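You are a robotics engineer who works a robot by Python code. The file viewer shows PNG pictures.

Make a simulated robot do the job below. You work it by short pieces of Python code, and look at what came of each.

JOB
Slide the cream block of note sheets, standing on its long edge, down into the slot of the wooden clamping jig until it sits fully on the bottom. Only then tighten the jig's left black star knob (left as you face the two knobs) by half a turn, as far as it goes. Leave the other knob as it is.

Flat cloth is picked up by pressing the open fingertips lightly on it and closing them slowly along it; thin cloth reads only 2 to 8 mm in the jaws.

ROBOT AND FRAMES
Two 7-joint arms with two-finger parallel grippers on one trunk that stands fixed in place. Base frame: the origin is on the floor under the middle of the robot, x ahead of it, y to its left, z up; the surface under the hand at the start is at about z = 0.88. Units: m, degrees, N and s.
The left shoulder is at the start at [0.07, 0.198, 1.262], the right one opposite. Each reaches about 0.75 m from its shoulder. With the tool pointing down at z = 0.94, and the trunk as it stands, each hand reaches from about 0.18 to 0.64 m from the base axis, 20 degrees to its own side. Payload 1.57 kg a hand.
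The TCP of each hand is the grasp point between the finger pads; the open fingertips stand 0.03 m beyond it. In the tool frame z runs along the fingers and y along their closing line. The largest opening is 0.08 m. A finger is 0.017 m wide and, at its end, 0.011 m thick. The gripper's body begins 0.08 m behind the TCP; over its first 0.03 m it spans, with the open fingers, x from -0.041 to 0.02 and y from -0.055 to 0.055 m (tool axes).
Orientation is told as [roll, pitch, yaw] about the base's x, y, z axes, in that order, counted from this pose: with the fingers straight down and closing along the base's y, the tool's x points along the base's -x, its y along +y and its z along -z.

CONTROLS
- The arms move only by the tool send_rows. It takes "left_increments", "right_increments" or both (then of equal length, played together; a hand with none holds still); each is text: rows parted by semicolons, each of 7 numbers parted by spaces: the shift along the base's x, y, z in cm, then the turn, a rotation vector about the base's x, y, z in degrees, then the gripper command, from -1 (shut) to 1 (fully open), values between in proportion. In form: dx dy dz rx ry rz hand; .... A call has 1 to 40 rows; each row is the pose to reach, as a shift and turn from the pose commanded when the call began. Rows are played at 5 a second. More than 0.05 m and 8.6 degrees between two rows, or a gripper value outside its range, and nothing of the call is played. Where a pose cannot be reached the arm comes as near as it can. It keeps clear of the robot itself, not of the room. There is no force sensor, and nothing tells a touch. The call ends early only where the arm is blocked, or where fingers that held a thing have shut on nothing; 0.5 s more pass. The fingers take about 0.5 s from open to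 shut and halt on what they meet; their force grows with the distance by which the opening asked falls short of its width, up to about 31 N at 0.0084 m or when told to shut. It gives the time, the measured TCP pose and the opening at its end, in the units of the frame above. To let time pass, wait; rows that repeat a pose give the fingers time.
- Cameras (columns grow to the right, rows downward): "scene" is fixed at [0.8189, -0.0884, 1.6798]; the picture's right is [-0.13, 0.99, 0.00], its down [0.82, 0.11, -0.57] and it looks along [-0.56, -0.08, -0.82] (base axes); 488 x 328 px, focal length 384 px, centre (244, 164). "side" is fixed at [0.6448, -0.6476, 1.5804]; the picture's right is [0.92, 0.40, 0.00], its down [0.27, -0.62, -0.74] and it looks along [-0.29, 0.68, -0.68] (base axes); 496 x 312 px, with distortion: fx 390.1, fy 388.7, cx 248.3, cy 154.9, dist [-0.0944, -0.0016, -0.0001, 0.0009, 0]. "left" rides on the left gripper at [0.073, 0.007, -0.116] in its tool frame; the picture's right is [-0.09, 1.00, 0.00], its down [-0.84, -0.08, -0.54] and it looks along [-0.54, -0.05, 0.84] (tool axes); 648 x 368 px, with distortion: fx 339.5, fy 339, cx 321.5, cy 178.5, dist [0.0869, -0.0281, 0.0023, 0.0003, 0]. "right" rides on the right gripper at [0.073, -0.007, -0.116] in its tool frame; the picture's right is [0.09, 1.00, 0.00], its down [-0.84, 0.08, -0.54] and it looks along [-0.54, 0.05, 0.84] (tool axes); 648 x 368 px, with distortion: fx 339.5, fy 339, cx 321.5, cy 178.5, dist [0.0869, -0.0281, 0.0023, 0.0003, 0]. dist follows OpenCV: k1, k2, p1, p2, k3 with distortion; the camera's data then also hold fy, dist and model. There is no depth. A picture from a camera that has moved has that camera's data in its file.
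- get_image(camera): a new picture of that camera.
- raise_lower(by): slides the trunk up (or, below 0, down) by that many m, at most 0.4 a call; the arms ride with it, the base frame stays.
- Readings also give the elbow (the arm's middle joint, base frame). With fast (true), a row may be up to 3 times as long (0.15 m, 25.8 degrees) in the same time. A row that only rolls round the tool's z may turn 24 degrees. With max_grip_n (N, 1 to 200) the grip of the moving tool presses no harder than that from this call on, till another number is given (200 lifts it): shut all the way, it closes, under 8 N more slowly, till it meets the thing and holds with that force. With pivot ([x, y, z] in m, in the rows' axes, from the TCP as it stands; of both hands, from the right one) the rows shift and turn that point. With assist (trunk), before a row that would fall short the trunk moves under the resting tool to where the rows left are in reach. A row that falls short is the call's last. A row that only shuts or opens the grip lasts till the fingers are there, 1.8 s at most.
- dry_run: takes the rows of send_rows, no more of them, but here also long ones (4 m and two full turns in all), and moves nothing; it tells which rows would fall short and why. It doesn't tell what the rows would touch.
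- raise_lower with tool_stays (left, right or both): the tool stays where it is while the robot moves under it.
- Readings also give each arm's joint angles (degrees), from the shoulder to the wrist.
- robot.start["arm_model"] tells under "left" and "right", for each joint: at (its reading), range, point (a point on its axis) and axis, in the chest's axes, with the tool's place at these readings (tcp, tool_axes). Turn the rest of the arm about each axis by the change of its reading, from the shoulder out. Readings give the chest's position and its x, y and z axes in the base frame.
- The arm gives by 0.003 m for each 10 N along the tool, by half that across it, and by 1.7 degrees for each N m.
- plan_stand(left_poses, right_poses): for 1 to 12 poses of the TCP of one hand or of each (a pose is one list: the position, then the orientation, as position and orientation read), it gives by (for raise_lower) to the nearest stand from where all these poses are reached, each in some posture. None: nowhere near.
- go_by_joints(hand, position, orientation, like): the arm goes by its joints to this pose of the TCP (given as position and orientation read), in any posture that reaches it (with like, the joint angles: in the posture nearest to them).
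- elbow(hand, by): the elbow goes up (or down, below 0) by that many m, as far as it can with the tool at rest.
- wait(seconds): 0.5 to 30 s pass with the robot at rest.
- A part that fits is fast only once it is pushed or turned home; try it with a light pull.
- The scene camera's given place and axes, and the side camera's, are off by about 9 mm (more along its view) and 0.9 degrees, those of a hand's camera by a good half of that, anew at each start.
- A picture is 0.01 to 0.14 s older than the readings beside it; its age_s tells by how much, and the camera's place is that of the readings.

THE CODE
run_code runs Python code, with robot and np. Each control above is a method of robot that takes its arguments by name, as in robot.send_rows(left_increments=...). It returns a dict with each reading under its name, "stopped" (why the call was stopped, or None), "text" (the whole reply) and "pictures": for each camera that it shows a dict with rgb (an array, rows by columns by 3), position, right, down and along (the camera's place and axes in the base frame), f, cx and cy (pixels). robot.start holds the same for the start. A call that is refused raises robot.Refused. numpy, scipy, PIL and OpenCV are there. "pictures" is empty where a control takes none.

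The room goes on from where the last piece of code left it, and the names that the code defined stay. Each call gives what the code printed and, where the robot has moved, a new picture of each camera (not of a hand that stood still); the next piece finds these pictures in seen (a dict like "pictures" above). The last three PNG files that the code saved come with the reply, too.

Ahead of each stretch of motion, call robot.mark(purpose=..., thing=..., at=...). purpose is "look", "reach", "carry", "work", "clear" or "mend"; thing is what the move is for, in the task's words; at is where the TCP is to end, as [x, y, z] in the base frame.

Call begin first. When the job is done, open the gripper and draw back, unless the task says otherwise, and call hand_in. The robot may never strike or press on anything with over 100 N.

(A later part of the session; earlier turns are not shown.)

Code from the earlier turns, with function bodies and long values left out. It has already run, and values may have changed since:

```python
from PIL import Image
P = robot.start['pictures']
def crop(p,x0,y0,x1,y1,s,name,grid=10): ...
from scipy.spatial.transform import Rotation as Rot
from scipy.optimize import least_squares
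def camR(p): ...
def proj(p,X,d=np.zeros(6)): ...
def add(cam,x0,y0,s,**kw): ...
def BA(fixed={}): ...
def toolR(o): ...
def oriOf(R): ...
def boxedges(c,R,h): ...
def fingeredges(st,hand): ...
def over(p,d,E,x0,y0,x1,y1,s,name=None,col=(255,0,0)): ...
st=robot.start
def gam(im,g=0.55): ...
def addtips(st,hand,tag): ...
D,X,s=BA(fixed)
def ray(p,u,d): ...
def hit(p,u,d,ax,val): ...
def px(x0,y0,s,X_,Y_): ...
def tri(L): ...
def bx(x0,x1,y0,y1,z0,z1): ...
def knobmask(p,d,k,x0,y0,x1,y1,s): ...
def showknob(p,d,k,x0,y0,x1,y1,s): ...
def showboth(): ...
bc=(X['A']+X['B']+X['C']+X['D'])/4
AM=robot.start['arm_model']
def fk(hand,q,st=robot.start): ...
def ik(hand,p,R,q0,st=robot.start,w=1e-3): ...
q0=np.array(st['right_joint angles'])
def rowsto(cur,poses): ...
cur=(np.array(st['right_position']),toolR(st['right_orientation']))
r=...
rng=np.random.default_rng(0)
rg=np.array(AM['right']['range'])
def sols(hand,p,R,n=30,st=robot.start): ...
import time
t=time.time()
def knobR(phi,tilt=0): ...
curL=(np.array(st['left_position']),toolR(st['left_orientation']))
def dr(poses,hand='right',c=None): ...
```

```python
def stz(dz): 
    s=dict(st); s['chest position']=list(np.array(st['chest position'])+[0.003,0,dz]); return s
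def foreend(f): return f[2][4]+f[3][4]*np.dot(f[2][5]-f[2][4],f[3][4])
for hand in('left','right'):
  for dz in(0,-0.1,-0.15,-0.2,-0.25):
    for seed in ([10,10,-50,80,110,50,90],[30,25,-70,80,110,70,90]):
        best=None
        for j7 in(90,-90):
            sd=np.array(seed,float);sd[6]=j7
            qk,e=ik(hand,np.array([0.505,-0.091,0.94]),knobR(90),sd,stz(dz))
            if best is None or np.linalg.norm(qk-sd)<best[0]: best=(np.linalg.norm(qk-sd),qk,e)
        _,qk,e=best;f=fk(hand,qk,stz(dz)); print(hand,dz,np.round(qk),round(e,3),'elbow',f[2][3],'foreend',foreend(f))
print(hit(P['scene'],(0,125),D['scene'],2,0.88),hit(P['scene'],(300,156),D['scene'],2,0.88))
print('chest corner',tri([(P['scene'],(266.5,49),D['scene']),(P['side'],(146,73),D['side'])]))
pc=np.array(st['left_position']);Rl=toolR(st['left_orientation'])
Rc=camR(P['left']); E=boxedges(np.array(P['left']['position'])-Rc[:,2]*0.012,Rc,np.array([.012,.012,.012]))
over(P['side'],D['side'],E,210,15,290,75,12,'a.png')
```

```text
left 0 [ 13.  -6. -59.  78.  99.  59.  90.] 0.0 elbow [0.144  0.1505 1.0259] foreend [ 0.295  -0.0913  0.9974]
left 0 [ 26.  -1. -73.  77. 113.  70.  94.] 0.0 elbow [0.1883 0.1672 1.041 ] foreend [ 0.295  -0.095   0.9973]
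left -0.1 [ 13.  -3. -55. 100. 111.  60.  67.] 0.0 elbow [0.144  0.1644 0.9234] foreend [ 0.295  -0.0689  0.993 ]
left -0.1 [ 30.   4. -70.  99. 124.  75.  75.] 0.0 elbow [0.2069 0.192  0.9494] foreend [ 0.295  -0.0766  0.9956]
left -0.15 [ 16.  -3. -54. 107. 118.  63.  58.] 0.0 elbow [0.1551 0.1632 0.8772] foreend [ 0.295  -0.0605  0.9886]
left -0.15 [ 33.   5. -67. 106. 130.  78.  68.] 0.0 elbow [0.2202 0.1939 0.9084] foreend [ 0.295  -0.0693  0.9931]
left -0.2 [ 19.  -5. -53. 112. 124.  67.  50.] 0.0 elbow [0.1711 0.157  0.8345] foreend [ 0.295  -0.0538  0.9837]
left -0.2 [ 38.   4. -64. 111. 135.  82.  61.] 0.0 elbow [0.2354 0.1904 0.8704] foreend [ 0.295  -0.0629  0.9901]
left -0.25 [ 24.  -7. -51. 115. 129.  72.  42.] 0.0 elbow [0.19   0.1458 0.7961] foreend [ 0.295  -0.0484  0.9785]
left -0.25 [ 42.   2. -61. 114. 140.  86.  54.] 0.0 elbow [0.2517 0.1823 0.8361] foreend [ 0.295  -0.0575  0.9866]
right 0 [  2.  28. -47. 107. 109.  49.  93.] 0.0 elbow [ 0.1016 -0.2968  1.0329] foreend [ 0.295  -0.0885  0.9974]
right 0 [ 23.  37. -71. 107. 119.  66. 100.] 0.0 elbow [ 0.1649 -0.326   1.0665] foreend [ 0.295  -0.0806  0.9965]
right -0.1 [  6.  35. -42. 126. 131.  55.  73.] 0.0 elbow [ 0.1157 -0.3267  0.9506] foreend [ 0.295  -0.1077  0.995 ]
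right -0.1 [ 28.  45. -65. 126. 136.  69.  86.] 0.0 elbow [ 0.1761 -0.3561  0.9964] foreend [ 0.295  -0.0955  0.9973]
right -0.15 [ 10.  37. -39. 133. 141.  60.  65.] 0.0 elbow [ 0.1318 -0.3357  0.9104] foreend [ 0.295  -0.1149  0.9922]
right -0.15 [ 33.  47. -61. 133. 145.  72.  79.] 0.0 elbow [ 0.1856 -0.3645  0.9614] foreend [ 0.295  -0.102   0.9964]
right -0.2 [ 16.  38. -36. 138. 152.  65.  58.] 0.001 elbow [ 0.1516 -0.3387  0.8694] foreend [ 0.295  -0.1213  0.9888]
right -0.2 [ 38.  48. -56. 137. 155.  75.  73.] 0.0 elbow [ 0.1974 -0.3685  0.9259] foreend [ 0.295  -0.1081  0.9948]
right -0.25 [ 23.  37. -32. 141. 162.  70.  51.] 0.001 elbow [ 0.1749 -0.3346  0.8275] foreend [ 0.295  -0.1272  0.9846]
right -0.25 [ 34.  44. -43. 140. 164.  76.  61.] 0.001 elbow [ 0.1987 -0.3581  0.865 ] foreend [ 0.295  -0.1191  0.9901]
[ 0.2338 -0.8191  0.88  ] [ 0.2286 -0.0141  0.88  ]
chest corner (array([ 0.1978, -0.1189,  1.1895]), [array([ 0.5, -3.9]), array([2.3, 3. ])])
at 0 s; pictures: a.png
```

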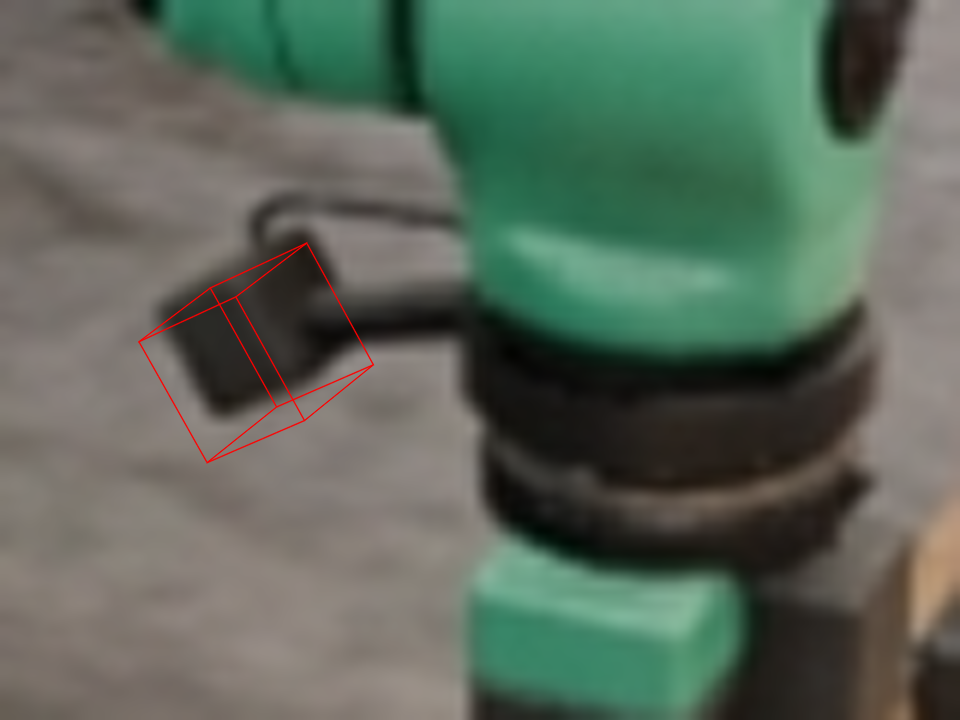

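```python
cmd={'right':cur,'left':curL}
def G(w): return w/0.04-1
def ease(t): return t*t*(3-2*t)
def slerp(Ra,Rb,t): return Rot.from_rotvec(Rot.from_matrix(Rb@Ra.T).as_rotvec()*t).as_matrix()@Ra
def show(r,hands=('right',)):
    print('stopped',r['stopped'],'clock',r['clock'],'chest',r.get('chest position'))
    for h in hands: print(h,*[r.get(h+'_'+k) for k in('position','orientation','grip_width','joint angles','elbow')])
def play(hand,poses,**kw):
    global last
    r=robot.send_rows(**{hand+'_increments':rowsto(cmd[hand],poses)},**kw)
    cmd[hand]=(np.array(poses[-1][0],float),poses[-1][1]); last=r; show(r,(hand,)); return r
p0,Ra=cmd['right']; p1=np.array([0.3148,-0.2148,1.04]); Rg=toolR([0,0,25.8])
N=8
poses=[]
for i in range(1,N+1):
    t=i/N; a=ease(min(1,t*1.15)); b=ease(t)
    poses.append((np.r_[p0[:2]+(p1-p0)[:2]*a,p0[2]+(p1-p0)[2]*b],slerp(Ra,Rg,a),1))
tx=dr(poses+[((0.3148,-0.2148,0.994),Rg,1)],c=cmd['right']);print(tx)
assert tx.startswith('every')
robot.mark(purpose='reach',thing='cream block of note sheets',at=[0.315,-0.215,0.994])
r=play('right',poses)
```

```text
every row is in reach
stopped None clock 2.7 chest [0.0028, -0.0003, 1.2618]
right [0.3127, -0.2151, 1.0387] [0.2, -0.2, 25.6] 0.0799 [-23.8, 115.6, 14.5, 128.1, -77.6, 67.0, -161.5] [0.145, -0.4198, 1.3548]
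at 3 s; pictures: scene, right, side
```

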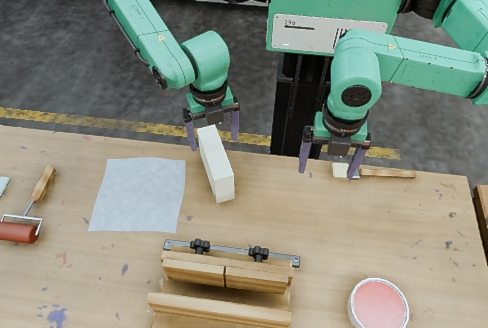

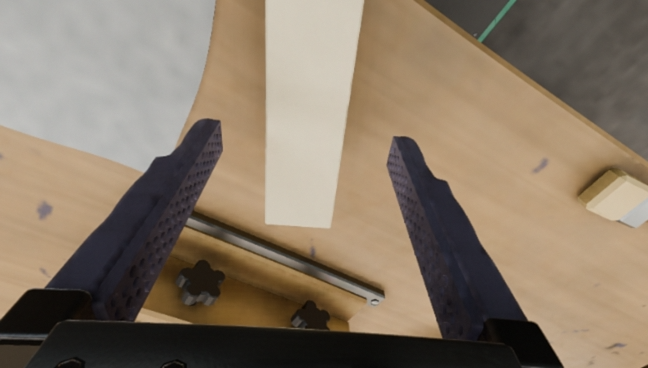

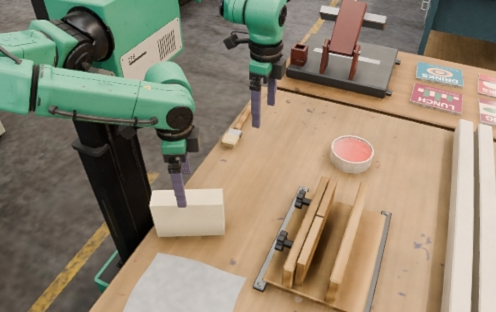

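```python
S1=dict(seen); r1=r
Rb=Rot.from_euler('z',25.8,degrees=True).as_matrix()
E=boxedges(np.array([0.3148,-0.2148,0.9316]),Rb,np.array([0.0745,0.0218,0.0516]))+fingeredges(r,'right')
for n in('S2','cloth','spot','sp3'): E+=boxedges(X[n],np.eye(3),np.array([.002,.002,0]))
over(S1['right'],D['right'],E,0,0,648,368,2,'a.png')
over(S1['right'],D['right'],[],160,200,400,340,6,'b.png')
a=over(S1['side'],D['side'],fingeredges(r,'right'),140,150,230,240,7);b=over(S1['scene'],D['scene'],fingeredges(r,'right'),170,90,260,180,7)
Image.fromarray(np.hstack([a,b])).save('c.png')
im=S1['right']['rgb'].astype(float)[:,:,2]
def edge(row,a,b,sg):
    g=np.diff(row[a:b])*sg; i=np.argmax(g); lo=max(0,i-2); w=np.clip(g[lo:i+3],0,None); return a+0.5+(np.arange(lo,lo+len(w))*w).sum()/w.sum()
for y in(10,60,120,180,215):
    row=im[y-1:y+2].mean(0); l=edge(row,255,280,1); rr=edge(row,320,375,-1)
    a=hit(S1['right'],(l,y),D['right'],2,0.9832);b=hit(S1['right'],(rr,y),D['right'],2,0.9832)
    print(y,l,rr,Rb.T@(a-bc),Rb.T@(b-bc))
```

```text
10 264.92622950819674 362.1485623003195 [-0.0533 -0.0206 -0.    ] [-0.0575  0.0232 -0.    ]
60 265.3466898954704 355.0117056856187 [-0.0316 -0.0205 -0.    ] [-0.0357  0.0233 -0.    ]
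120 265.6666666666667 345.5748299319728 [-0.     -0.0203 -0.    ] [-0.004  0.023 -0.   ]
180 264.8821989528796 337.0247524752475 [ 0.0393 -0.0206 -0.    ] [ 0.0354  0.023  -0.    ]
215 264.65384615384613 332.1505376344086 [ 0.0666 -0.0206 -0.    ] [ 0.0629  0.0231 -0.    ]
at 3 s; pictures: a.png, b.png, c.png
```

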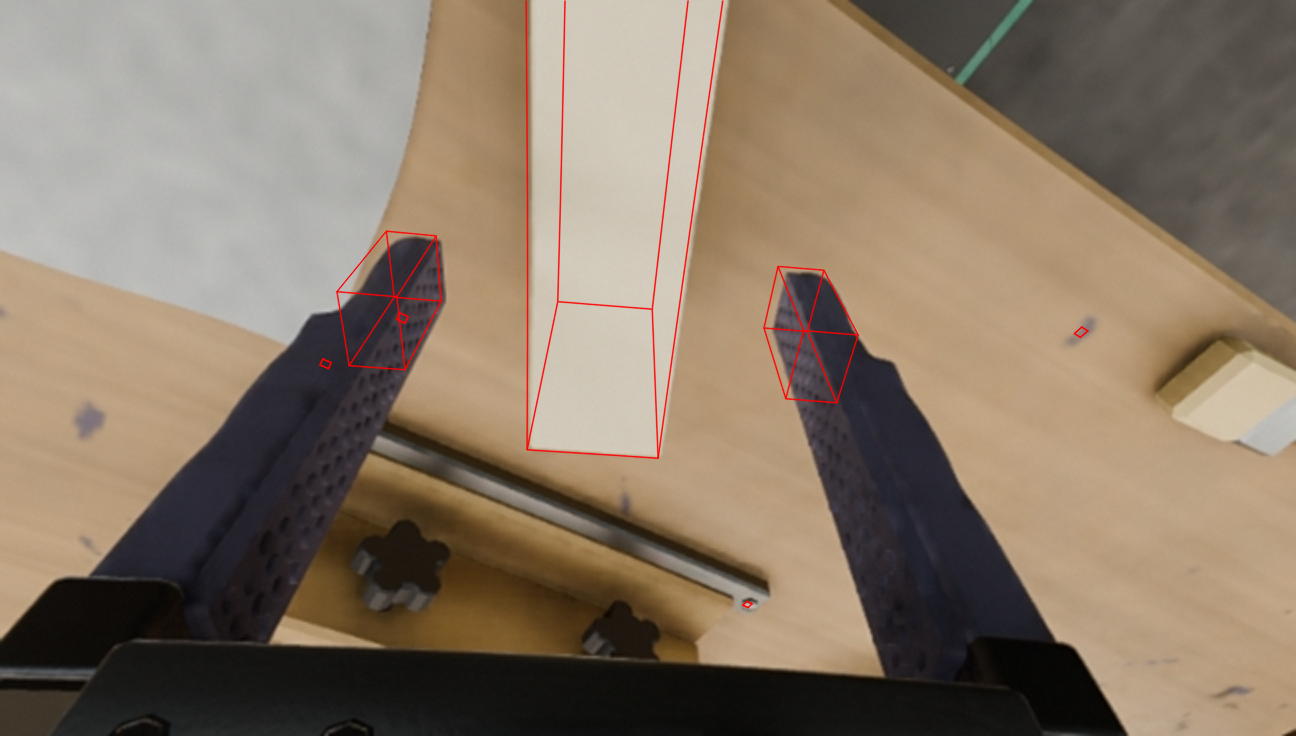

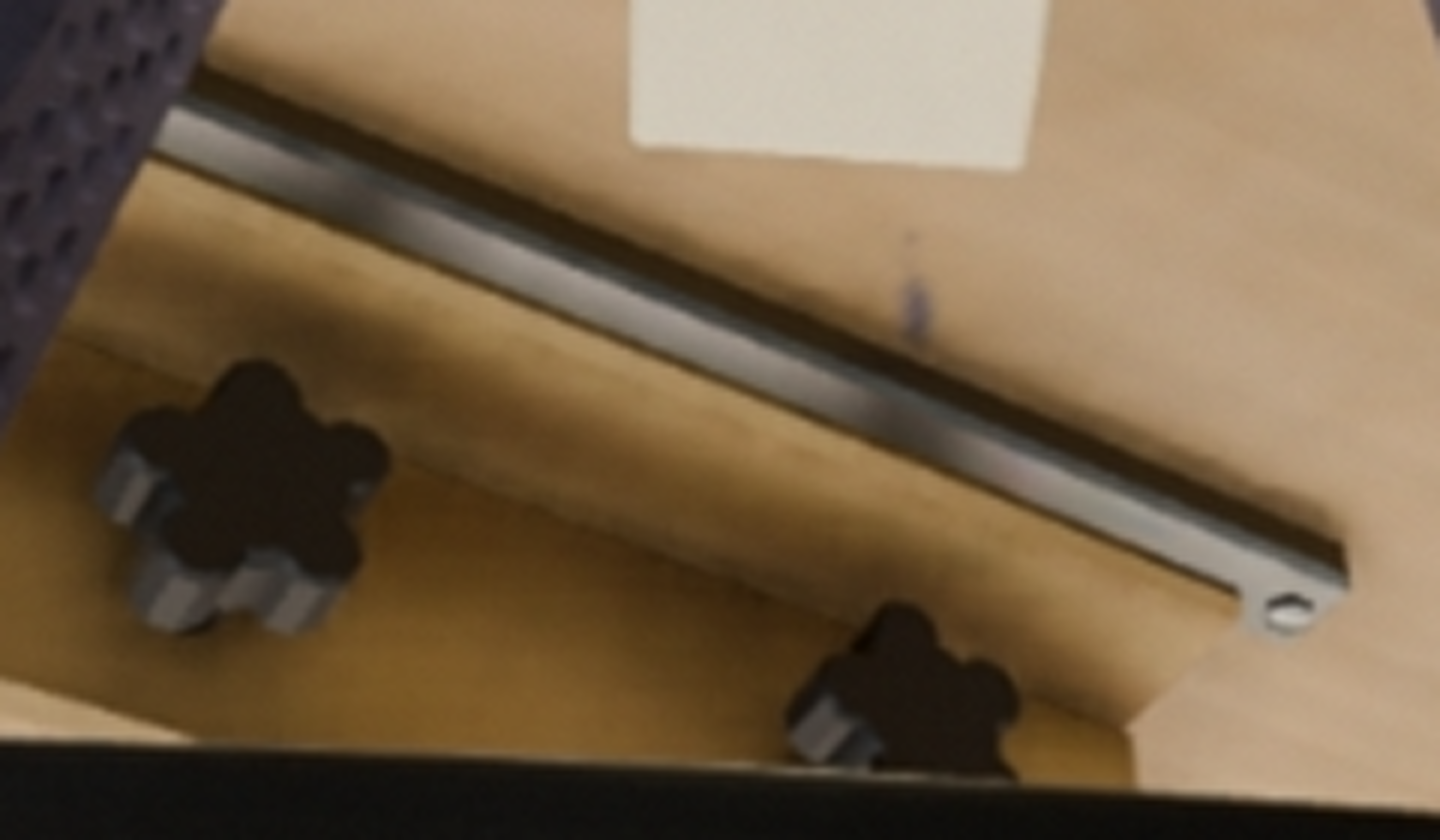

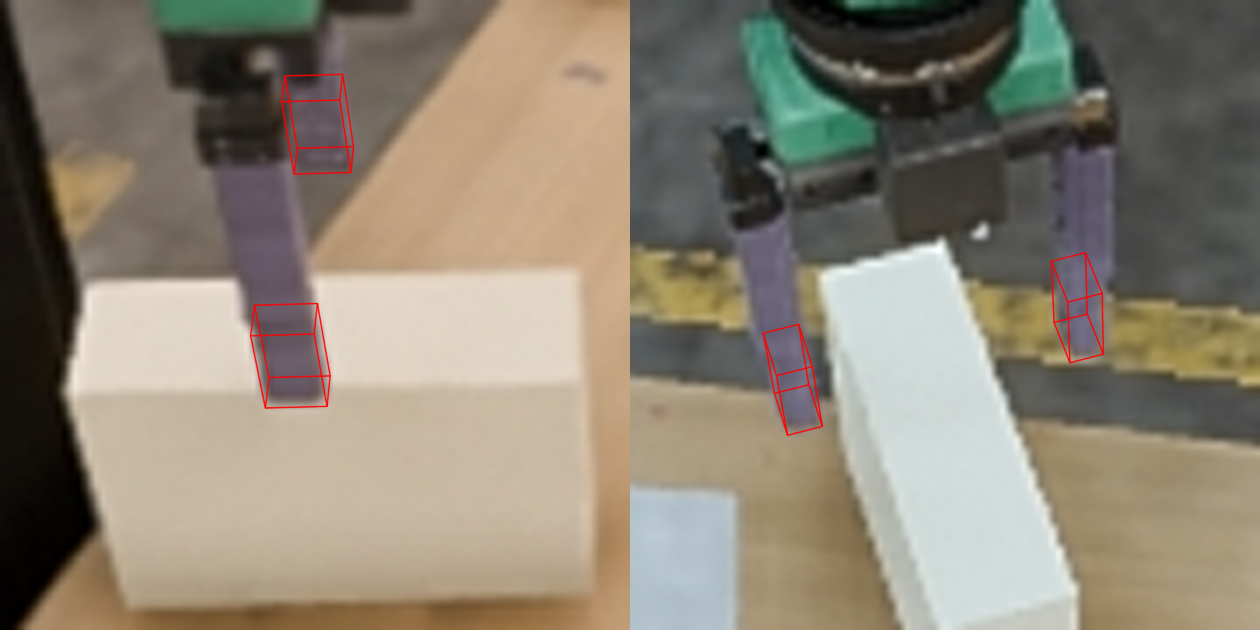

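```python
p0,_=cmd['right']; p1=np.array([0.3157,-0.2147,0.9945])
poses=[(p0+(p1-p0)*ease(i/4),Rg,G(0.08-0.02*i/4)) for i in range(1,5)]+[(p1,Rg,G(0.05)),(p1,Rg,-1)]
r=play('right',poses)
```

```text
stopped None clock 5.3 chest [0.0027, -0.0007, 1.2618]
right [0.3139, -0.2151, 0.9953] [0.1, -0.2, 26.1] 0.044 [-34.7, 119.6, 15.4, 126.2, -82.3, 57.8, -159.0] [0.1685, -0.4083, 1.3535]
at 5 s; pictures: scene, right, side
```

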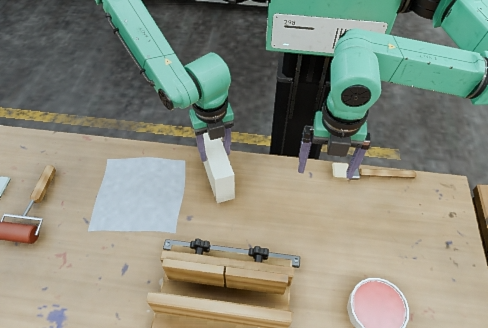

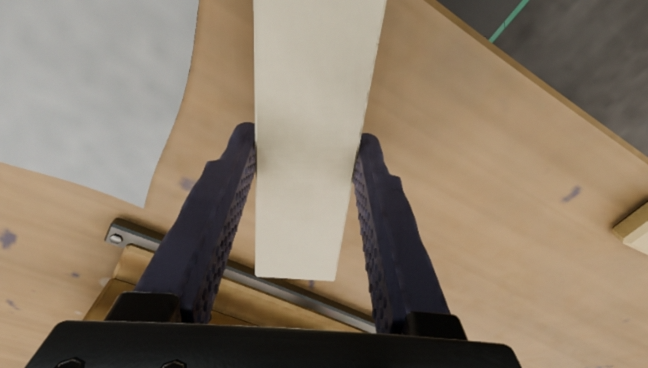

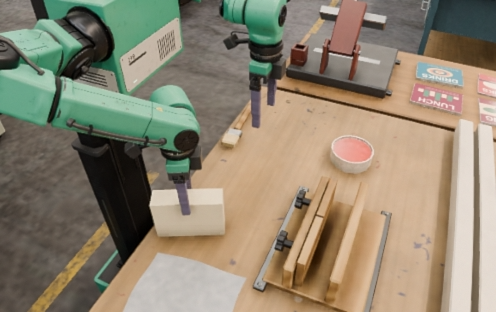

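```python
S2=dict(seen); r2=r
def Rslot(th,yaw=-90): return Rot.from_euler('y',-th,degrees=True).as_matrix()@toolR([0,0,yaw])
cl=lambda t:min(1,max(0,t))
p0,_=cmd['right']; p1=np.array([0.6085,-0.155,1.108])
N=27;poses=[]
for i in range(1,N+1):
    a=ease(cl((i-2)/(N-2))); b=ease(cl((i-2)/(N-5))); z=p0[2]+(1.122-p0[2])*ease(cl(i/11))+(p1[2]-1.122)*ease(cl((i-20)/7))
    poses.append((np.r_[p0[:2]+(p1-p0)[:2]*a,z],Rslot(1.4*a,25.8-115.8*b),-1))
tx=dr(poses+[((0.6095,-0.155,1.012),Rslot(1.5),-1)],c=cmd['right']);print(tx)
assert tx.startswith('every')
robot.mark(purpose='carry',thing='cream block of note sheets',at=[0.609,-0.155,1.013])
r=play('right',poses)
```

```text
right hand would fall short: row 20, 21, 22, 23, 24, 25, 26, 27, 28 (row 20: joint 1, 2 at its end (1 is at the shoulder); short by 0.018 m and 5.0 de
Traceback (most recent call last):
  File "code16", line 11, in <module>
    assert tx.startswith('every')
           ~~~~~~~~~~~~~^^^^^^^^^
AssertionError
at 5 s; pictures: scene, side
```

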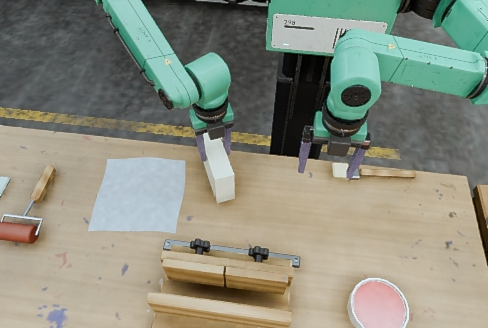

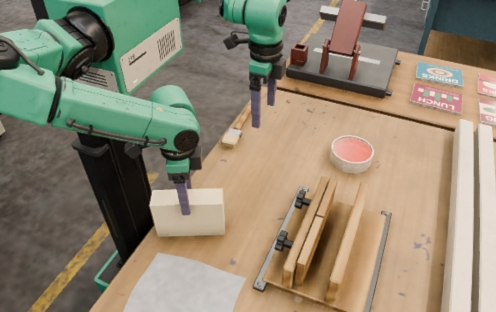

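```python
def dr(poses,hand='right',n=420):
    r=robot.dry_run(**{hand+'_increments':rowsto(cmd[hand],poses)}); return r['text'][:n]
print(dr(poses))
def bez(C,t):
    C=[np.array(c,float) for c in C]
    while len(C)>1: C=[a+(b-a)*t for a,b in zip(C[:-1],C[1:])]
    return C[0]
def carry(C,N=30,nrot=22):
    poses=[]
    for i in range(1,N+1):
        a=ease(cl((i-1)/(N-1))); b=ease(cl((i-1)/nrot)); z=p0[2]+(1.122-p0[2])*ease(cl(i/11))+(p1[2]-1.122)*ease(cl((i-N+7)/7))
        poses.append((np.r_[bez([p0[:2]]+C+[p1[:2]],a),z],Rslot(1.4*a,25.8-115.8*b),-1))
    return poses
for C in([(0.315,-0.215),(0.315,-0.215)],[(0.30,-0.27),(0.32,-0.27)],[(0.29,-0.30),(0.31,-0.31)],[(0.29,-0.33),(0.31,-0.35)],[(0.26,-0.28),(0.28,-0.30)],[(0.28,-0.38),(0.31,-0.40)]):
    ps=carry(C); print(C,ps[9][0],dr(ps+[((0.6095,-0.155,1.012),Rslot(1.5),-1)],n=200))
```

```text
right hand would fall short: row 20, 21, 22, 23, 24, 25, 26, 27 (row 20: joint 1, 2 at its end (1 is at the shoulder); short by 0.018 m and 5.0 degrees; another posture of the arm reaches the last pose; with assist the robot looks for a place from which the rows are in reach)
[(0.315, -0.215), (0.315, -0.215)] [ 0.3189 -0.2141  1.119 ] right hand would fall short: row 25, 26, 27, 28, 29, 30, 31 (row 25: joint 1, 2 at its end (1 is at the shoulder); short by 0.01 m and 0.0 degrees; another posture of the arm reaches the last pose; wi
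[(0.3, -0.27), (0.32, -0.27)] [ 0.3133 -0.2433  1.119 ] right hand would fall short: row 25, 26, 27, 28, 29, 30, 31 (row 25: joint 1, 2 at its end (1 is at the shoulder); short by 0.004 m and 0.0 degrees; another posture of the arm reaches the last pose; w
[(0.29, -0.3), (0.31, -0.31)] [ 0.308  -0.2604  1.119 ] right hand would fall short: row 26, 27, 28, 29, 30, 31 (row 26: joint 1, 2 at its end (1 is at the shoulder); short by 0.022 m and 0.0 degrees; another posture of the arm reaches the last pose; with 
[(0.29, -0.33), (0.31, -0.35)] [ 0.308  -0.2775  1.119 ] right hand would fall short: row 26, 27, 28, 29, 30, 31 (row 26: joint 1, 2 at its end (1 is at the shoulder); short by 0.019 m and 0.0 degrees; another posture of the arm reaches the last pose; with 
[(0.26, -0.28), (0.28, -0.3)] [ 0.2921 -0.251   1.119 ] right hand would fall short: row 26, 27, 28, 29, 30, 31 (row 26: joint 1, 2 at its end (1 is at the shoulder); short by 0.019 m and 0.0 degrees; another posture of the arm reaches the last pose; with 
[(0.28, -0.38), (0.31, -0.4)] [ 0.3039 -0.304   1.119 ] right hand would fall short: row 26, 27, 28, 29, 30, 31 (row 26: joint 1, 2 at its end (1 is at the shoulder); short by 0.017 m and 0.0 degrees; another posture of the arm reaches the last pose; with
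at 5 s; pictures: scene, side
```

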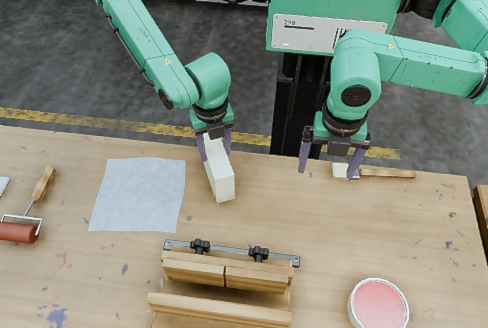

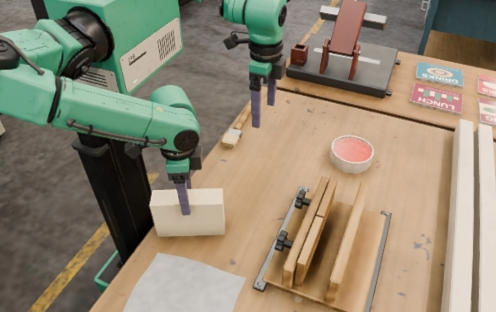

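```python
s0=stz(0)
def track(hand,q,poses,s=s0):
    q=np.array(q,float)
    for p,R,g in poses: q,e=ik(hand,np.array(p),R,q,s)
    return q,e
def jpath(hand,qa,qb,s=s0,n=9,pr=True):
    out=[]
    for a in np.linspace(0,1,n):
        f=fk(hand,qa+(qb-qa)*a,s); out.append((f[0],np.degrees(np.arccos(np.clip(-f[1][2,2],-1,1)))))
        if pr: print('    ',f[0],round(out[-1][1],1),np.round(oriOf(f[1])),f[2][3])
    return out
qn=np.array(r2['right_joint angles'])
for pl,yl in[((0.3157,-0.215,1.09),15),((0.31,-0.24,1.09),10)]:
  ql,e=track('right',qn,[(p0+(np.array(pl)-p0)*a,toolR([0,0,25.8+(yl-25.8)*a]),0) for a in np.linspace(0,1,6)]); print('lift',np.round(ql),e)
  for pt,yt in[((0.40,-0.19,1.13),-50),((0.50,-0.17,1.13),-90)]:
    for seed in([30,50,-35,100,-125,90,-100],[60,45,-60,90,-115,100,-80]):
        qt,e=ik('right',np.array(pt),toolR([0,0,yt]),np.array(seed,float),s0); o=jpath('right',ql,qt,pr=False)
        print(pt,np.round(qt),round(e,3),'maxtilt',round(max(x[1] for x in o),1),'mid',o[4][0],'minz',round(min(x[0][2] for x in o),3))
        qe,e=track('right',qt,[(np.array(pt)+(p1-np.array(pt))*a,Rslot(1.4*a,yt+(-90-yt)*a),0) for a in np.linspace(0,1,15)]); print('      end',np.round(qe),round(e,3))
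```

```text
lift [ -15.  115.   15.  127.  -71.   75. -154.] 2.145825641626935e-05
(0.4, -0.19, 1.13) [ 70.  55. -50. 103. -97. 115. -87.] 0.001 maxtilt 9.3 mid [ 0.3544 -0.262   1.1012] minz 1.09
      end [  92.    8.  -57.   15. -122.   98.  -86.] 0.001
(0.4, -0.19, 1.13) [ 70.  55. -50. 103. -97. 115. -87.] 0.0 maxtilt 9.3 mid [ 0.3544 -0.262   1.1012] minz 1.09
      end [  92.    8.  -57.   15. -122.   98.  -86.] 0.001
(0.5, -0.17, 1.13) [  76.   36.  -52.   74. -111.  115.  -61.] 0.001 maxtilt 14.3 mid [ 0.4155 -0.2946  1.0903] minz 1.085
      end [  91.    8.  -55.   15. -124.   98.  -86.] 0.0
(0.5, -0.17, 1.13) [  77.   36.  -52.   73. -110.  115.  -61.] 0.0 maxtilt 14.5 mid [ 0.4153 -0.2939  1.0902] minz 1.085
      end [  92.    8.  -56.   15. -123.   98.  -86.] 0.0
lift [  -2.  108.    3.  128.  -74.   80. -153.] 0.00010925798381734061
(0.4, -0.19, 1.13) [ 70.  55. -50. 103. -97. 115. -87.] 0.001 maxtilt 8.3 mid [ 0.3533 -0.253   1.0977] minz 1.09
      end [  92.    8.  -57.   15. -122.   98.  -86.] 0.001
(0.4, -0.19, 1.13) [ 70.  55. -50. 103. -97. 115. -87.] 0.0 maxtilt 8.3 mid [ 0.3533 -0.253   1.0977] minz 1.09
      end [  92.    8.  -57.   15. -122.   98.  -86.] 0.001
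(0.5, -0.17, 1.13) [  76.   36.  -52.   74. -111.  115.  -61.] 0.001 maxtilt 12.8 mid [ 0.4163 -0.2778  1.0877] minz 1.087
      end [  91.    8.  -55.   15. -124.   98.  -86.] 0.0
(0.5, -0.17, 1.13) [  77.   36.  -52.   73. -110.  115.  -61.] 0.0 maxtilt 12.9 mid [ 0.4161 -0.2772  1.0876] minz 1.087
      end [  92.    8.  -56.   15. -123.   98.  -86.] 0.0
at 5 s; pictures: none, as the robot has not moved
```

```python
pl=np.array([0.3157,-0.225,1.10])
N=8
poses=[(np.r_[p0[:2]+(pl-p0)[:2]*ease(cl((i-2)/(N-2))),p0[2]+(pl[2]-p0[2])*ease(i/N)],toolR([0,0,25.8-25.8*ease(cl((i-2)/(N-2)))]),-1) for i in range(1,N+1)]
tx=dr(poses);print(tx); assert tx.startswith('every')
robot.mark(purpose='carry',thing='cream block of note sheets',at=[0.609,-0.155,1.013])
r=play('right',poses)
ql=np.array(r['right_joint angles'])
for pt,yt in[((0.37,-0.21,1.11),-40),((0.39,-0.205,1.115),-50)]:
    for seed in([55,60,-45,110,-95,100,-100],[70,55,-60,105,-95,100,-80]):
        qt,e=ik('right',np.array(pt),toolR([0,0,yt]),np.array(seed,float),s0); o=jpath('right',ql,qt,pr=False)
        print(pt,np.round(qt),round(e,3),'maxtilt',round(max(x[1] for x in o),1),'mid',o[4][0],'minz',round(min(x[0][2] for x in o),3))
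```

```text
every row is in reach
stopped None clock 7.3 chest [0.0042, -0.0011, 1.2609]
right [0.3149, -0.2266, 1.0991] [0.3, 0.2, 0.0] 0.044 [-8.3, 112.9, 11.6, 126.9, -70.0, 78.4, -141.1] [0.1131, -0.4287, 1.3552]
(0.37, -0.21, 1.11) [ 61.  63. -45. 112. -95. 112. -97.] 0.0 maxtilt 6.1 mid [ 0.3358 -0.2588  1.102 ] minz 1.1
(0.37, -0.21, 1.11) [ 71.  67. -58. 112. -91. 107. -97.] 0.0 maxtilt 7.7 mid [ 0.3359 -0.2559  1.102 ] minz 1.1
(0.39, -0.205, 1.115) [ 63.  59. -46. 107. -98. 114. -89.] 0.0 maxtilt 7.3 mid [ 0.3467 -0.2627  1.1026] minz 1.1
(0.39, -0.205, 1.115) [ 73.  62. -58. 107. -93. 108. -88.] 0.0 maxtilt 9.0 mid [ 0.3467 -0.2586  1.1026] minz 1.101
at 7 s; pictures: scene, right, side
```

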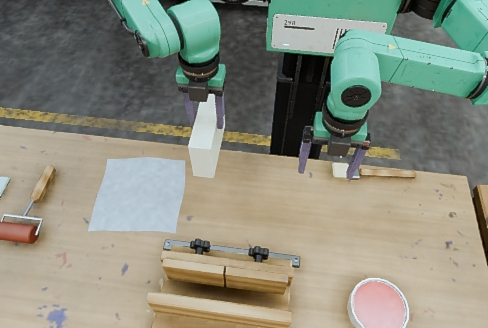

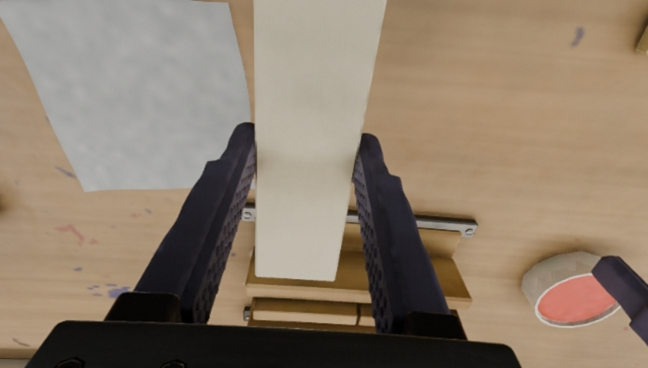

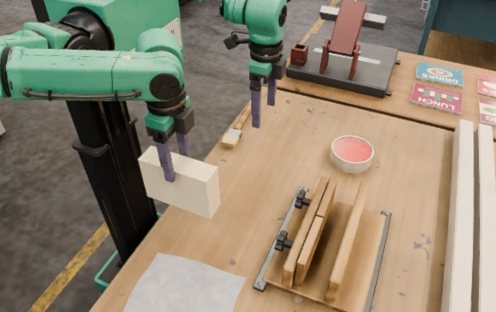

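```python
S3=dict(seen); r3=r
pt=np.array([0.39,-0.205,1.118])
r=robot.go_by_joints(hand='right',position=pt.tolist(),orientation=[0,0,-50],like=[70,61,-55,107,-94,110,-88]); show(r)
cmd['right']=(pt,toolR([0,0,-50]))
assert r['stopped'] is None and r['right_joint angles'][1]<85 and r['right_grip_width']>0.04
N=16; p1=np.array([0.6085,-0.155,1.108])
poses=[]
for i in range(1,N+1):
    t=i/N; a=ease(1-(1-t)**1.25); b=ease(cl(i/11))
    poses.append((np.r_[pt[:2]+(p1-pt)[:2]*a,pt[2]+(p1[2]-pt[2])*ease(cl((i-9)/7))],Rslot(1.4*a,-50-40*b),-1))
tx=dr(poses+[((0.6095,-0.155,1.012),Rslot(1.5),-1)]);print(tx); assert tx.startswith('every')
r=play('right',poses)
```

```text
Traceback (most recent call last):
  File "code20", line 4, in <module>
    r=robot.go_by_joints(hand='right',position=pt.tolist(),orientation=[0,0,-50],like=[70,61,-55,107,-94,110,-88]); show(r)
Refused: it found no way there; nothing moved
at 7 s; pictures: scene, side
```

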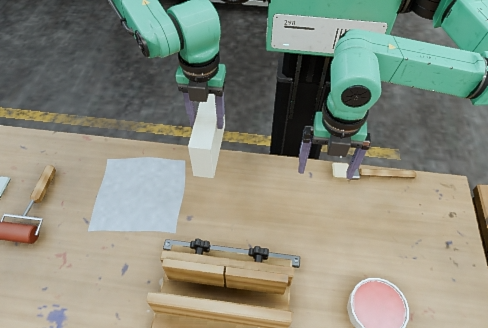

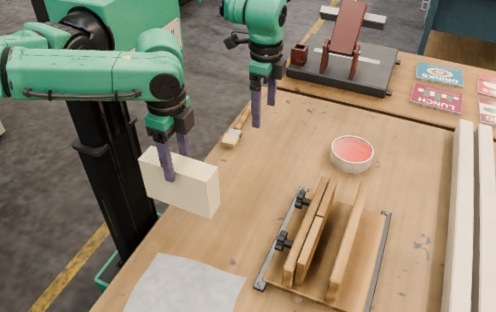

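```python
pl,Rl_=cmd['right']
end=[(p1,Rslot(1.4),-1),((0.6095,-0.155,1.012),Rslot(1.5),-1)]
def seg(pa,ya,pb,yb,n): return [(np.array(pa)+(np.array(pb)-np.array(pa))*i/n,toolR([0,0,ya+(yb-ya)*i/n]),-1) for i in range(1,n+1)]
for via,yv in[((0.32,-0.23,1.11),-60),((0.31,-0.30,1.11),-30),((0.31,-0.34,1.11),-30),((0.27,-0.28,1.11),-30),((0.32,-0.32,1.17),0),((0.32,-0.32,1.03),-30),((0.40,-0.35,1.11),-30)]:
    ps=seg(pl,0,via,yv,8)+seg(via,yv,(0.42,(via[1]-0.16)/2,1.115),-70,8)+seg((0.42,(via[1]-0.16)/2,1.115),-70,(0.59,-0.158,1.115),-90,10)+end
    print(via,yv,dr(ps,n=160))
for pt,yt in[((0.34,-0.225,1.10),-25),((0.36,-0.225,1.10),-35),((0.39,-0.22,1.105),-50),((0.43,-0.21,1.11),-70)]:
    for seed in([45,70,-35,115,-90,100,-110],[65,65,-55,110,-90,100,-90],[80,60,-70,105,-90,98,-80]):
        qt,e=ik('right',np.array(pt),toolR([0,0,yt]),np.array(seed,float),s0); o=jpath('right',ql,qt,pr=False)
        print(pt,np.round(qt),round(e,3),'maxtilt',round(max(x[1] for x in o),1),'mid',o[4][0],'minz',round(min(x[0][2] for x in o),3))
```

```text
(0.32, -0.23, 1.11) -60 right hand would fall short: row 23, 24, 25, 26, 27, 28 (row 23: joint 1, 2 at its end (1 is at the shoulder); short by 0.009 m and 1.0 degrees; another posture
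(0.31, -0.3, 1.11) -30 right hand would fall short: row 23, 24, 25, 26, 27, 28 (row 23: joint 1, 2 at its end (1 is at the shoulder); short by 0.003 m and 0.0 degrees; another posture
(0.31, -0.34, 1.11) -30 right hand would fall short: row 24, 25, 26, 27, 28 (row 24: joint 1, 2 at its end (1 is at the shoulder); short by 0.019 m and 2.0 degrees; another posture of 
(0.27, -0.28, 1.11) -30 right hand would fall short: row 23, 24, 25, 26, 27, 28 (row 23: joint 1, 2 at its end (1 is at the shoulder); short by 0.005 m and 0.0 degrees; another posture
(0.32, -0.32, 1.17) 0 right hand would fall short: row 24, 25, 26, 27, 28 (row 24: joint 1, 2 at its end (1 is at the shoulder); short by 0.02 m and 2.0 degrees; another posture of t
(0.32, -0.32, 1.03) -30 every row is in reach
(0.4, -0.35, 1.11) -30 right hand would fall short: row 24, 25, 26, 27, 28 (row 24: joint 1, 2 at its end (1 is at the shoulder); short by 0.019 m and 2.0 degrees; another posture of 
(0.34, -0.225, 1.1) [  50.   71.  -36.  120.  -93.  109. -113.] 0.0 maxtilt 3.4 mid [ 0.3206 -0.2567  1.1005] minz 1.097
(0.34, -0.225, 1.1) [  65.   76.  -54.  120.  -89.  104. -112.] 0.0 maxtilt 4.9 mid [ 0.3206 -0.2562  1.1004] minz 1.097
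(0.34, -0.225, 1.1) [  79.   77.  -69.  120.  -87.  100. -113.] 0.0 maxtilt 6.4 mid [ 0.3207 -0.2551  1.1   ] minz 1.096
(0.36, -0.225, 1.1) [  52.   67.  -37.  115.  -96.  111. -105.] 0.0 maxtilt 4.1 mid [ 0.3308 -0.2624  1.0999] minz 1.095
(0.36, -0.225, 1.1) [  66.   72.  -54.  115.  -91.  105. -104.] 0.0 maxtilt 5.8 mid [ 0.3307 -0.2605  1.0997] minz 1.095
(0.36, -0.225, 1.1) [  80.   74.  -69.  115.  -88.  101. -104.] 0.0 maxtilt 7.5 mid [ 0.3307 -0.2582  1.0991] minz 1.095
(0.39, -0.22, 1.105) [  57.   60.  -40.  107. -100.  114.  -92.] 0.0 maxtilt 5.6 mid [ 0.3467 -0.2697  1.1004] minz 1.096
(0.39, -0.22, 1.105) [ 69.  65. -56. 107. -94. 107. -91.] 0.0 maxtilt 7.5 mid [ 0.3463 -0.2656  1.1   ] minz 1.096
(0.39, -0.22, 1.105) [ 81.  67. -70. 107. -90. 103. -91.] 0.0 maxtilt 9.4 mid [ 0.3463 -0.2612  1.0993] minz 1.096
(0.43, -0.21, 1.11) [  64.   52.  -45.   97. -104.  115.  -75.] 0.0 maxtilt 8.1 mid [ 0.3692 -0.2785  1.0994] minz 1.094
(0.43, -0.21, 1.11) [ 73.  56. -57.  96. -98. 109. -74.] 0.0 maxtilt 10.0 mid [ 0.3683 -0.2724  1.0987] minz 1.094
(0.43, -0.21, 1.11) [ 83.  59. -71.  96. -92. 104. -74.] 0.0 maxtilt 12.2 mid [ 0.3679 -0.2653  1.0977] minz 1.094
at 7 s; pictures: scene, side
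```

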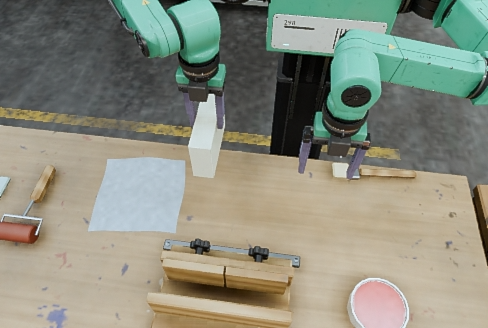

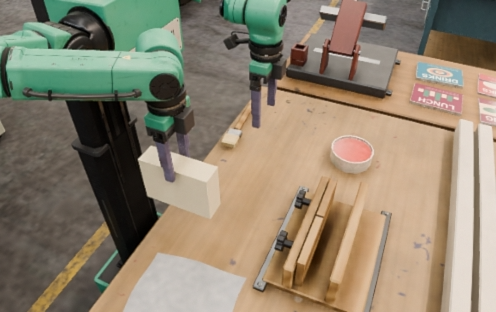

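```python
cands=[((0.39,-0.22,1.105),-50,[69,65,-56,107,-94,107,-91]),((0.36,-0.225,1.10),-35,[66,72,-54,115,-91,105,-104]),((0.36,-0.225,1.10),-35,[80,74,-69,115,-88,101,-104]),((0.34,-0.225,1.10),-25,[65,76,-54,120,-89,104,-112]),((0.34,-0.225,1.10),-25,[50,71,-36,120,-93,109,-113])]
for pt,yt,like in cands:
    try:
        r=robot.go_by_joints(hand='right',position=list(pt),orientation=[0,0,yt],like=like); show(r)
        cmd['right']=(np.array(pt),toolR([0,0,yt])); break
    except robot.Refused as ex: print(pt,like,ex)
```

```text
(0.39, -0.22, 1.105) [69, 65, -56, 107, -94, 107, -91] it found no way there; nothing moved
(0.36, -0.225, 1.1) [66, 72, -54, 115, -91, 105, -104] it found no way there; nothing moved
(0.36, -0.225, 1.1) [80, 74, -69, 115, -88, 101, -104] it found no way there; nothing moved
(0.34, -0.225, 1.1) [65, 76, -54, 120, -89, 104, -112] it found no way there; nothing moved
(0.34, -0.225, 1.1) [50, 71, -36, 120, -93, 109, -113] it found no way there; nothing moved
at 7 s; pictures: scene, side
```

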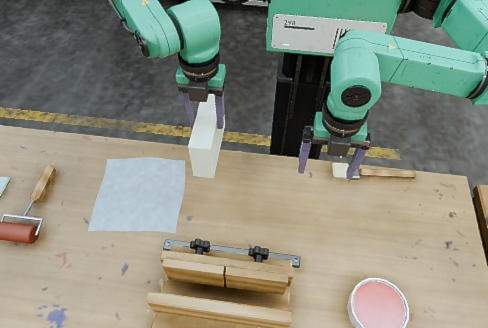

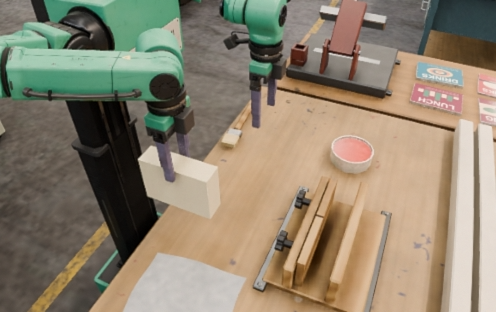

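```python
s3=dict(r3); s3['chest position']=list(np.array(r3['chest position'])+[0.003,0,0])
print(fk('right',ql,s3)[0],fk('right',ql,s3)[2][3],r3['right_position'],r3['right_elbow'])
for rr in(st,r1,r2,r3): print(fk('right',rr['right_joint angles'],rr)[0]-rr['right_position'])
def ikz(hand,p,R,q0,ez,s):
    rg=np.array(AM[hand]['range']); q0=np.clip(q0,rg[:,0]+.1,rg[:,1]-.1)
    def r(q):
        a,b,pts,_=fk(hand,q,s); return np.r_[(a-p)*100,np.degrees(Rot.from_matrix(b@R.T).as_rotvec())*0.3,(pts[3][2]-ez)*30,(q-q0)*0.01]
    s_=least_squares(r,q0,bounds=(rg[:,0],rg[:,1])); return s_.x,np.linalg.norm(s_.fun[:6])
for y in(-0.2266,-0.245,-0.26,-0.275,-0.29):
    p=np.array([0.315,y,1.09]);R=toolR([0,0,-60]); q,e=track('right',ql,seg(pl,0,p,-60,6),s3); print(y,np.round(q),fk('right',q,s3)[2][3])
    for i,ez in enumerate(np.arange(1.34,1.19,-0.01)):
        q,e=ikz('right',p,R,q,ez,s3)
        if i%3==2: print('     ',round(ez,2),np.round(q),round(e,2))
```

```text
[ 0.3158 -0.2242  1.1014] [ 0.1164 -0.4262  1.3585] [0.3149, -0.2266, 1.0991] [0.1131, -0.4287, 1.3552]
[-0.0029  0.0013  0.0002]
[-0.0025  0.002   0.0017]
[-0.0023  0.0025  0.0003]
[-0.0021  0.0024  0.0023]
-0.2266 [ -6. 119.   4. 128. -67.  71. -83.] [ 0.1144 -0.4148  1.3823]
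      1.32 [-19. 104.  23. 127. -77.  85. -79.] 0.01
      1.29 [-39.  98.  45. 127. -81.  91. -77.] 0.04
      1.26 [-66.  96.  73. 127. -84.  94. -77.] 0.11
      1.23 [-66.  95.  73. 127. -84.  94. -77.] 0.31
      1.2 [-66.  94.  73. 128. -84.  93. -78.] 0.52
-0.245 [  1. 115.  -2. 127. -70.  74. -86.] [ 0.1014 -0.4245  1.3673]
      1.32 [ -4. 103.   7. 126. -77.  85. -83.] 0.01
      1.29 [-14.  96.  20. 126. -82.  91. -82.] 0.04
      1.26 [-43.  92.  51. 126. -84.  94. -82.] 0.19
      1.23 [-66.  92.  74. 127. -85.  95. -82.] 0.27
      1.2 [-66.  91.  74. 127. -85.  95. -82.] 0.47
-0.26 [  7. 113.  -8. 126. -71.  76. -89.] [ 0.0908 -0.429   1.3594]
      1.32 [  8. 103.  -5. 126. -77.  85. -87.] 0.0
      1.29 [ 10.  96.  -4. 125. -82.  91. -85.] 0.0
      1.26 [ 11.  89.  -3. 125. -86.  98. -84.] 0.04
      1.23 [  9.  81.   2. 125. -90. 104. -84.] 0.0
      1.2 [ 11.  74.   4. 125. -95. 111. -85.] 0.0
-0.275 [ 12. 114. -14. 125. -71.  76. -93.] [ 0.0806 -0.4296  1.3592]
      1.32 [ 18. 104. -16. 125. -77.  85. -90.] 0.0
      1.29 [ 30.  97. -24. 124. -82.  91. -89.] 0.03
      1.26 [ 61.  93. -54. 124. -85.  96. -88.] 0.11
      1.23 [ 142.   95. -132.  125.  -88.  100.  -89.] 0.3
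      1.2 [ 160.  101. -147.  126.  -91.  104.  -89.] 0.7
-0.29 [ 17. 115. -20. 124. -70.  75. -97.] [ 0.0714 -0.4278  1.3634]
      1.32 [ 27. 105. -25. 123. -77.  85. -94.] 0.01
      1.29 [ 43.  99. -38. 123. -82.  91. -93.] 0.03
      1.26 [ 81.  95. -73. 123. -85.  96. -92.] 0.02
      1.23 [ 148.   98. -137.  123.  -90.  103.  -92.] 0.12
      1.2 [ 161.  104. -147.  124.  -93.  107.  -93.] 0.41
at 7 s; pictures: none, as the robot has not moved
```

```python
pv=np.array([0.3157,-0.2605,1.095]); N=11
poses=[(pl+(pv-pl)*ease(i/N),toolR([0,0,-60*ease(i/N)]),-1) for i in range(1,N+1)]
tx=dr(poses);print(tx); assert tx.startswith('every')
robot.mark(purpose='carry',thing='cream block of note sheets',at=[0.609,-0.155,1.013])
r=play('right',poses)
q=r['right_joint angles']
if r['stopped'] is None and 0<q[0]<16:
    r=robot.elbow(hand='right',by=round(1.225-r['right_elbow'][2],3)); show(r)
```

```text
every row is in reach
stopped None clock 10.5 chest [0.0041, -0.0013, 1.2611]
right [0.3132, -0.2597, 1.0937] [0.1, 0.1, -60.0] 0.044 [6.7, 113.0, -6.6, 125.9, -70.8, 77.2, -88.9] [0.0862, -0.4301, 1.3599]
stopped None clock 11.8 chest [0.0039, -0.0015, 1.2615]
right [0.3132, -0.2593, 1.0938] [0.0, 0.1, -60.1] 0.044 [-9.9, 91.4, 18.6, 125.2, -83.8, 96.2, -84.0] [0.0992, -0.4472, 1.2713]
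at 12 s; pictures: scene, right, side
```

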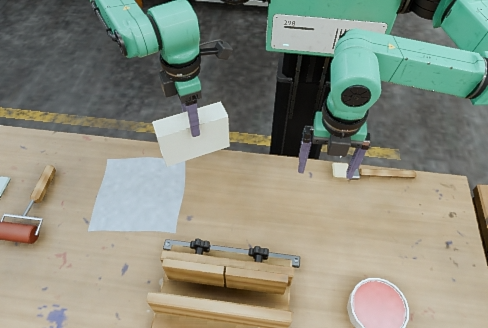

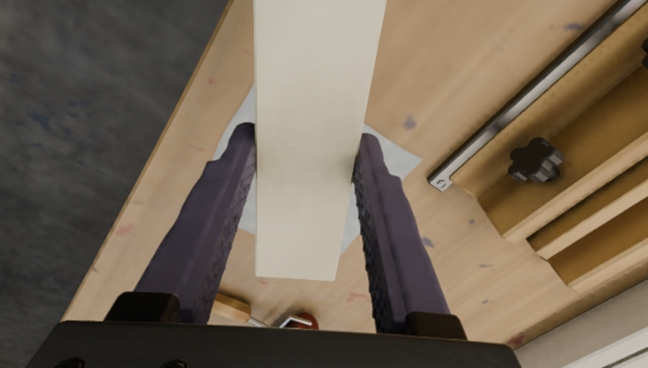

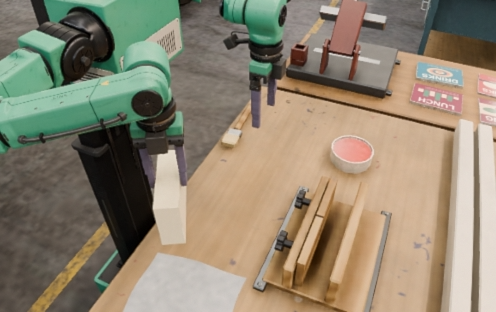

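```python
S4=dict(seen); r4=r; print(r['text'][-500:])
def carry2(c1,N=20):
    C=[pv,pv+np.array(c1),(0.44,-0.18,1.135),p1]
    return [(bez(C,ease(i/N)),Rslot(1.4*ease(i/N),-60-30*ease(cl(i/12))),-1) for i in range(1,N+1)]
for c1 in[(0.05,0.02,0.01),(0.03,0,0),(0.03,0,-0.03),(0.02,-0.02,-0.02),(0.0,-0.02,-0.02),(0.0,-0.03,-0.04),(0.0,0,-0.05),(0,-0.05,0),(-0.02,-0.03,-0.03),(0.0,-0.05,-0.06),(-0.02,-0.05,-0.08)]:
    ps=carry2(c1); A=np.array([x[0] for x in ps]); print(c1,A.min(0)-pv,dr(ps+end[1:],n=130))
```

```text
19.7, 92.6, -98.1, 89.4]
left_elbow: [0.2991, 0.3005, 1.2547]
right_position: [0.3132, -0.2593, 1.0938]
right_orientation: [0.0, 0.1, -60.1]
right_grip_width: 0.044
right_joint angles: [-9.9, 91.4, 18.6, 125.2, -83.8, 96.2, -84.0]
right_elbow: [0.0992, -0.4472, 1.2713]
right hand out of reach, approached as far as the arm can: row 1
trunk travel left (down, up): [-0.835, 0.105]
chest position: [0.0039, -0.0015, 1.2615]
chest axes: [[1.0, 0.0, -0.0026], [0.0, 1.0, 0.0013], [0.0026, -0.0013, 1.0]]
(0.05, 0.02, 0.01) [0.0011 0.0004 0.0002] right hand would fall short: row 16, 17, 18, 19, 20, 21 (row 16: joint 1, 2 at its end (1 is at the shoulder); short by 0.025 m an
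(0.03, 0, 0) [0.0007 0.     0.    ] right hand would fall short: row 16, 17, 18, 19, 20, 21 (row 16: joint 1, 2 at its end (1 is at the shoulder); short by 0.024 m an
(0.03, 0, -0.03) [ 0.0007  0.     -0.0075] right hand would fall short: row 16, 17, 18, 19, 20, 21 (row 16: joint 1, 2 at its end (1 is at the shoulder); short by 0.024 m an
(0.02, -0.02, -0.02) [ 0.0004 -0.0026 -0.0042] right hand would fall short: row 16, 17, 18, 19, 20, 21 (row 16: joint 1, 2 at its end (1 is at the shoulder); short by 0.023 m an
(0.0, -0.02, -0.02) [ 0.     -0.0026 -0.0042] right hand would fall short: row 16, 17, 18, 19, 20, 21 (row 16: joint 1, 2 at its end (1 is at the shoulder); short by 0.023 m an
(0.0, -0.03, -0.04) [ 0.     -0.0051 -0.0114] right hand would fall short: row 16, 17, 18, 19, 20, 21 (row 16: joint 1, 2 at its end (1 is at the shoulder); short by 0.023 m an
(0.0, 0, -0.05) [ 0.      0.     -0.0154] right hand would fall short: row 16, 17, 18, 19, 20, 21 (row 16: joint 1, 2 at its end (1 is at the shoulder); short by 0.024 m an
(0, -0.05, 0) [ 0.     -0.0113  0.    ] right hand would fall short: row 16, 17, 18, 19, 20, 21 (row 16: joint 1, 2 at its end (1 is at the shoulder); short by 0.022 m an
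(-0.02, -0.03, -0.03) [-0.0019 -0.0051 -0.0075] every row is in reach
(0.0, -0.05, -0.06) [ 0.     -0.0113 -0.0194] every row is in reach
(-0.02, -0.05, -0.08) [-0.0019 -0.0113 -0.0278] every row is in reach
at 12 s; pictures: scene, side
```

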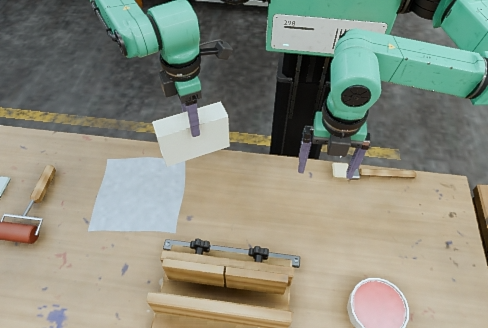

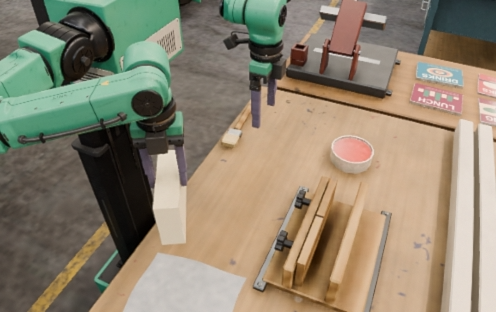

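```python
N=22
C=[pv,pv+np.array((-0.02,-0.05,-0.08)),(0.44,-0.18,1.145),p1]
poses=[(bez(C,ease(1-(1-i/N)**1.2)),Rslot(1.4*ease(i/N),-60-30*ease(cl(i/12))),-1) for i in range(1,N+1)]
tx=dr(poses+end[1:]);print(tx); assert tx.startswith('every')
robot.mark(purpose='carry',thing='cream block of note sheets',at=[0.609,-0.155,1.013])
r=play('right',poses)
```

```text
right hand would fall short: row 16, 17, 18, 19, 20, 21, 22, 23 (row 16: joint 1, 2 at its end (1 is at the shoulder); short by 0.017 m and 0.0 degrees; another posture of the arm reaches the last pose; with assist the robot looks for a place from which the rows are in reach)
Traceback (most recent call last):
  File "code26", line 5, in <module>
    tx=dr(poses+end[1:]);print(tx); assert tx.startswith('every')
                                           ~~~~~~~~~~~~~^^^^^^^^^
AssertionError
at 12 s; pictures: scene, side
```

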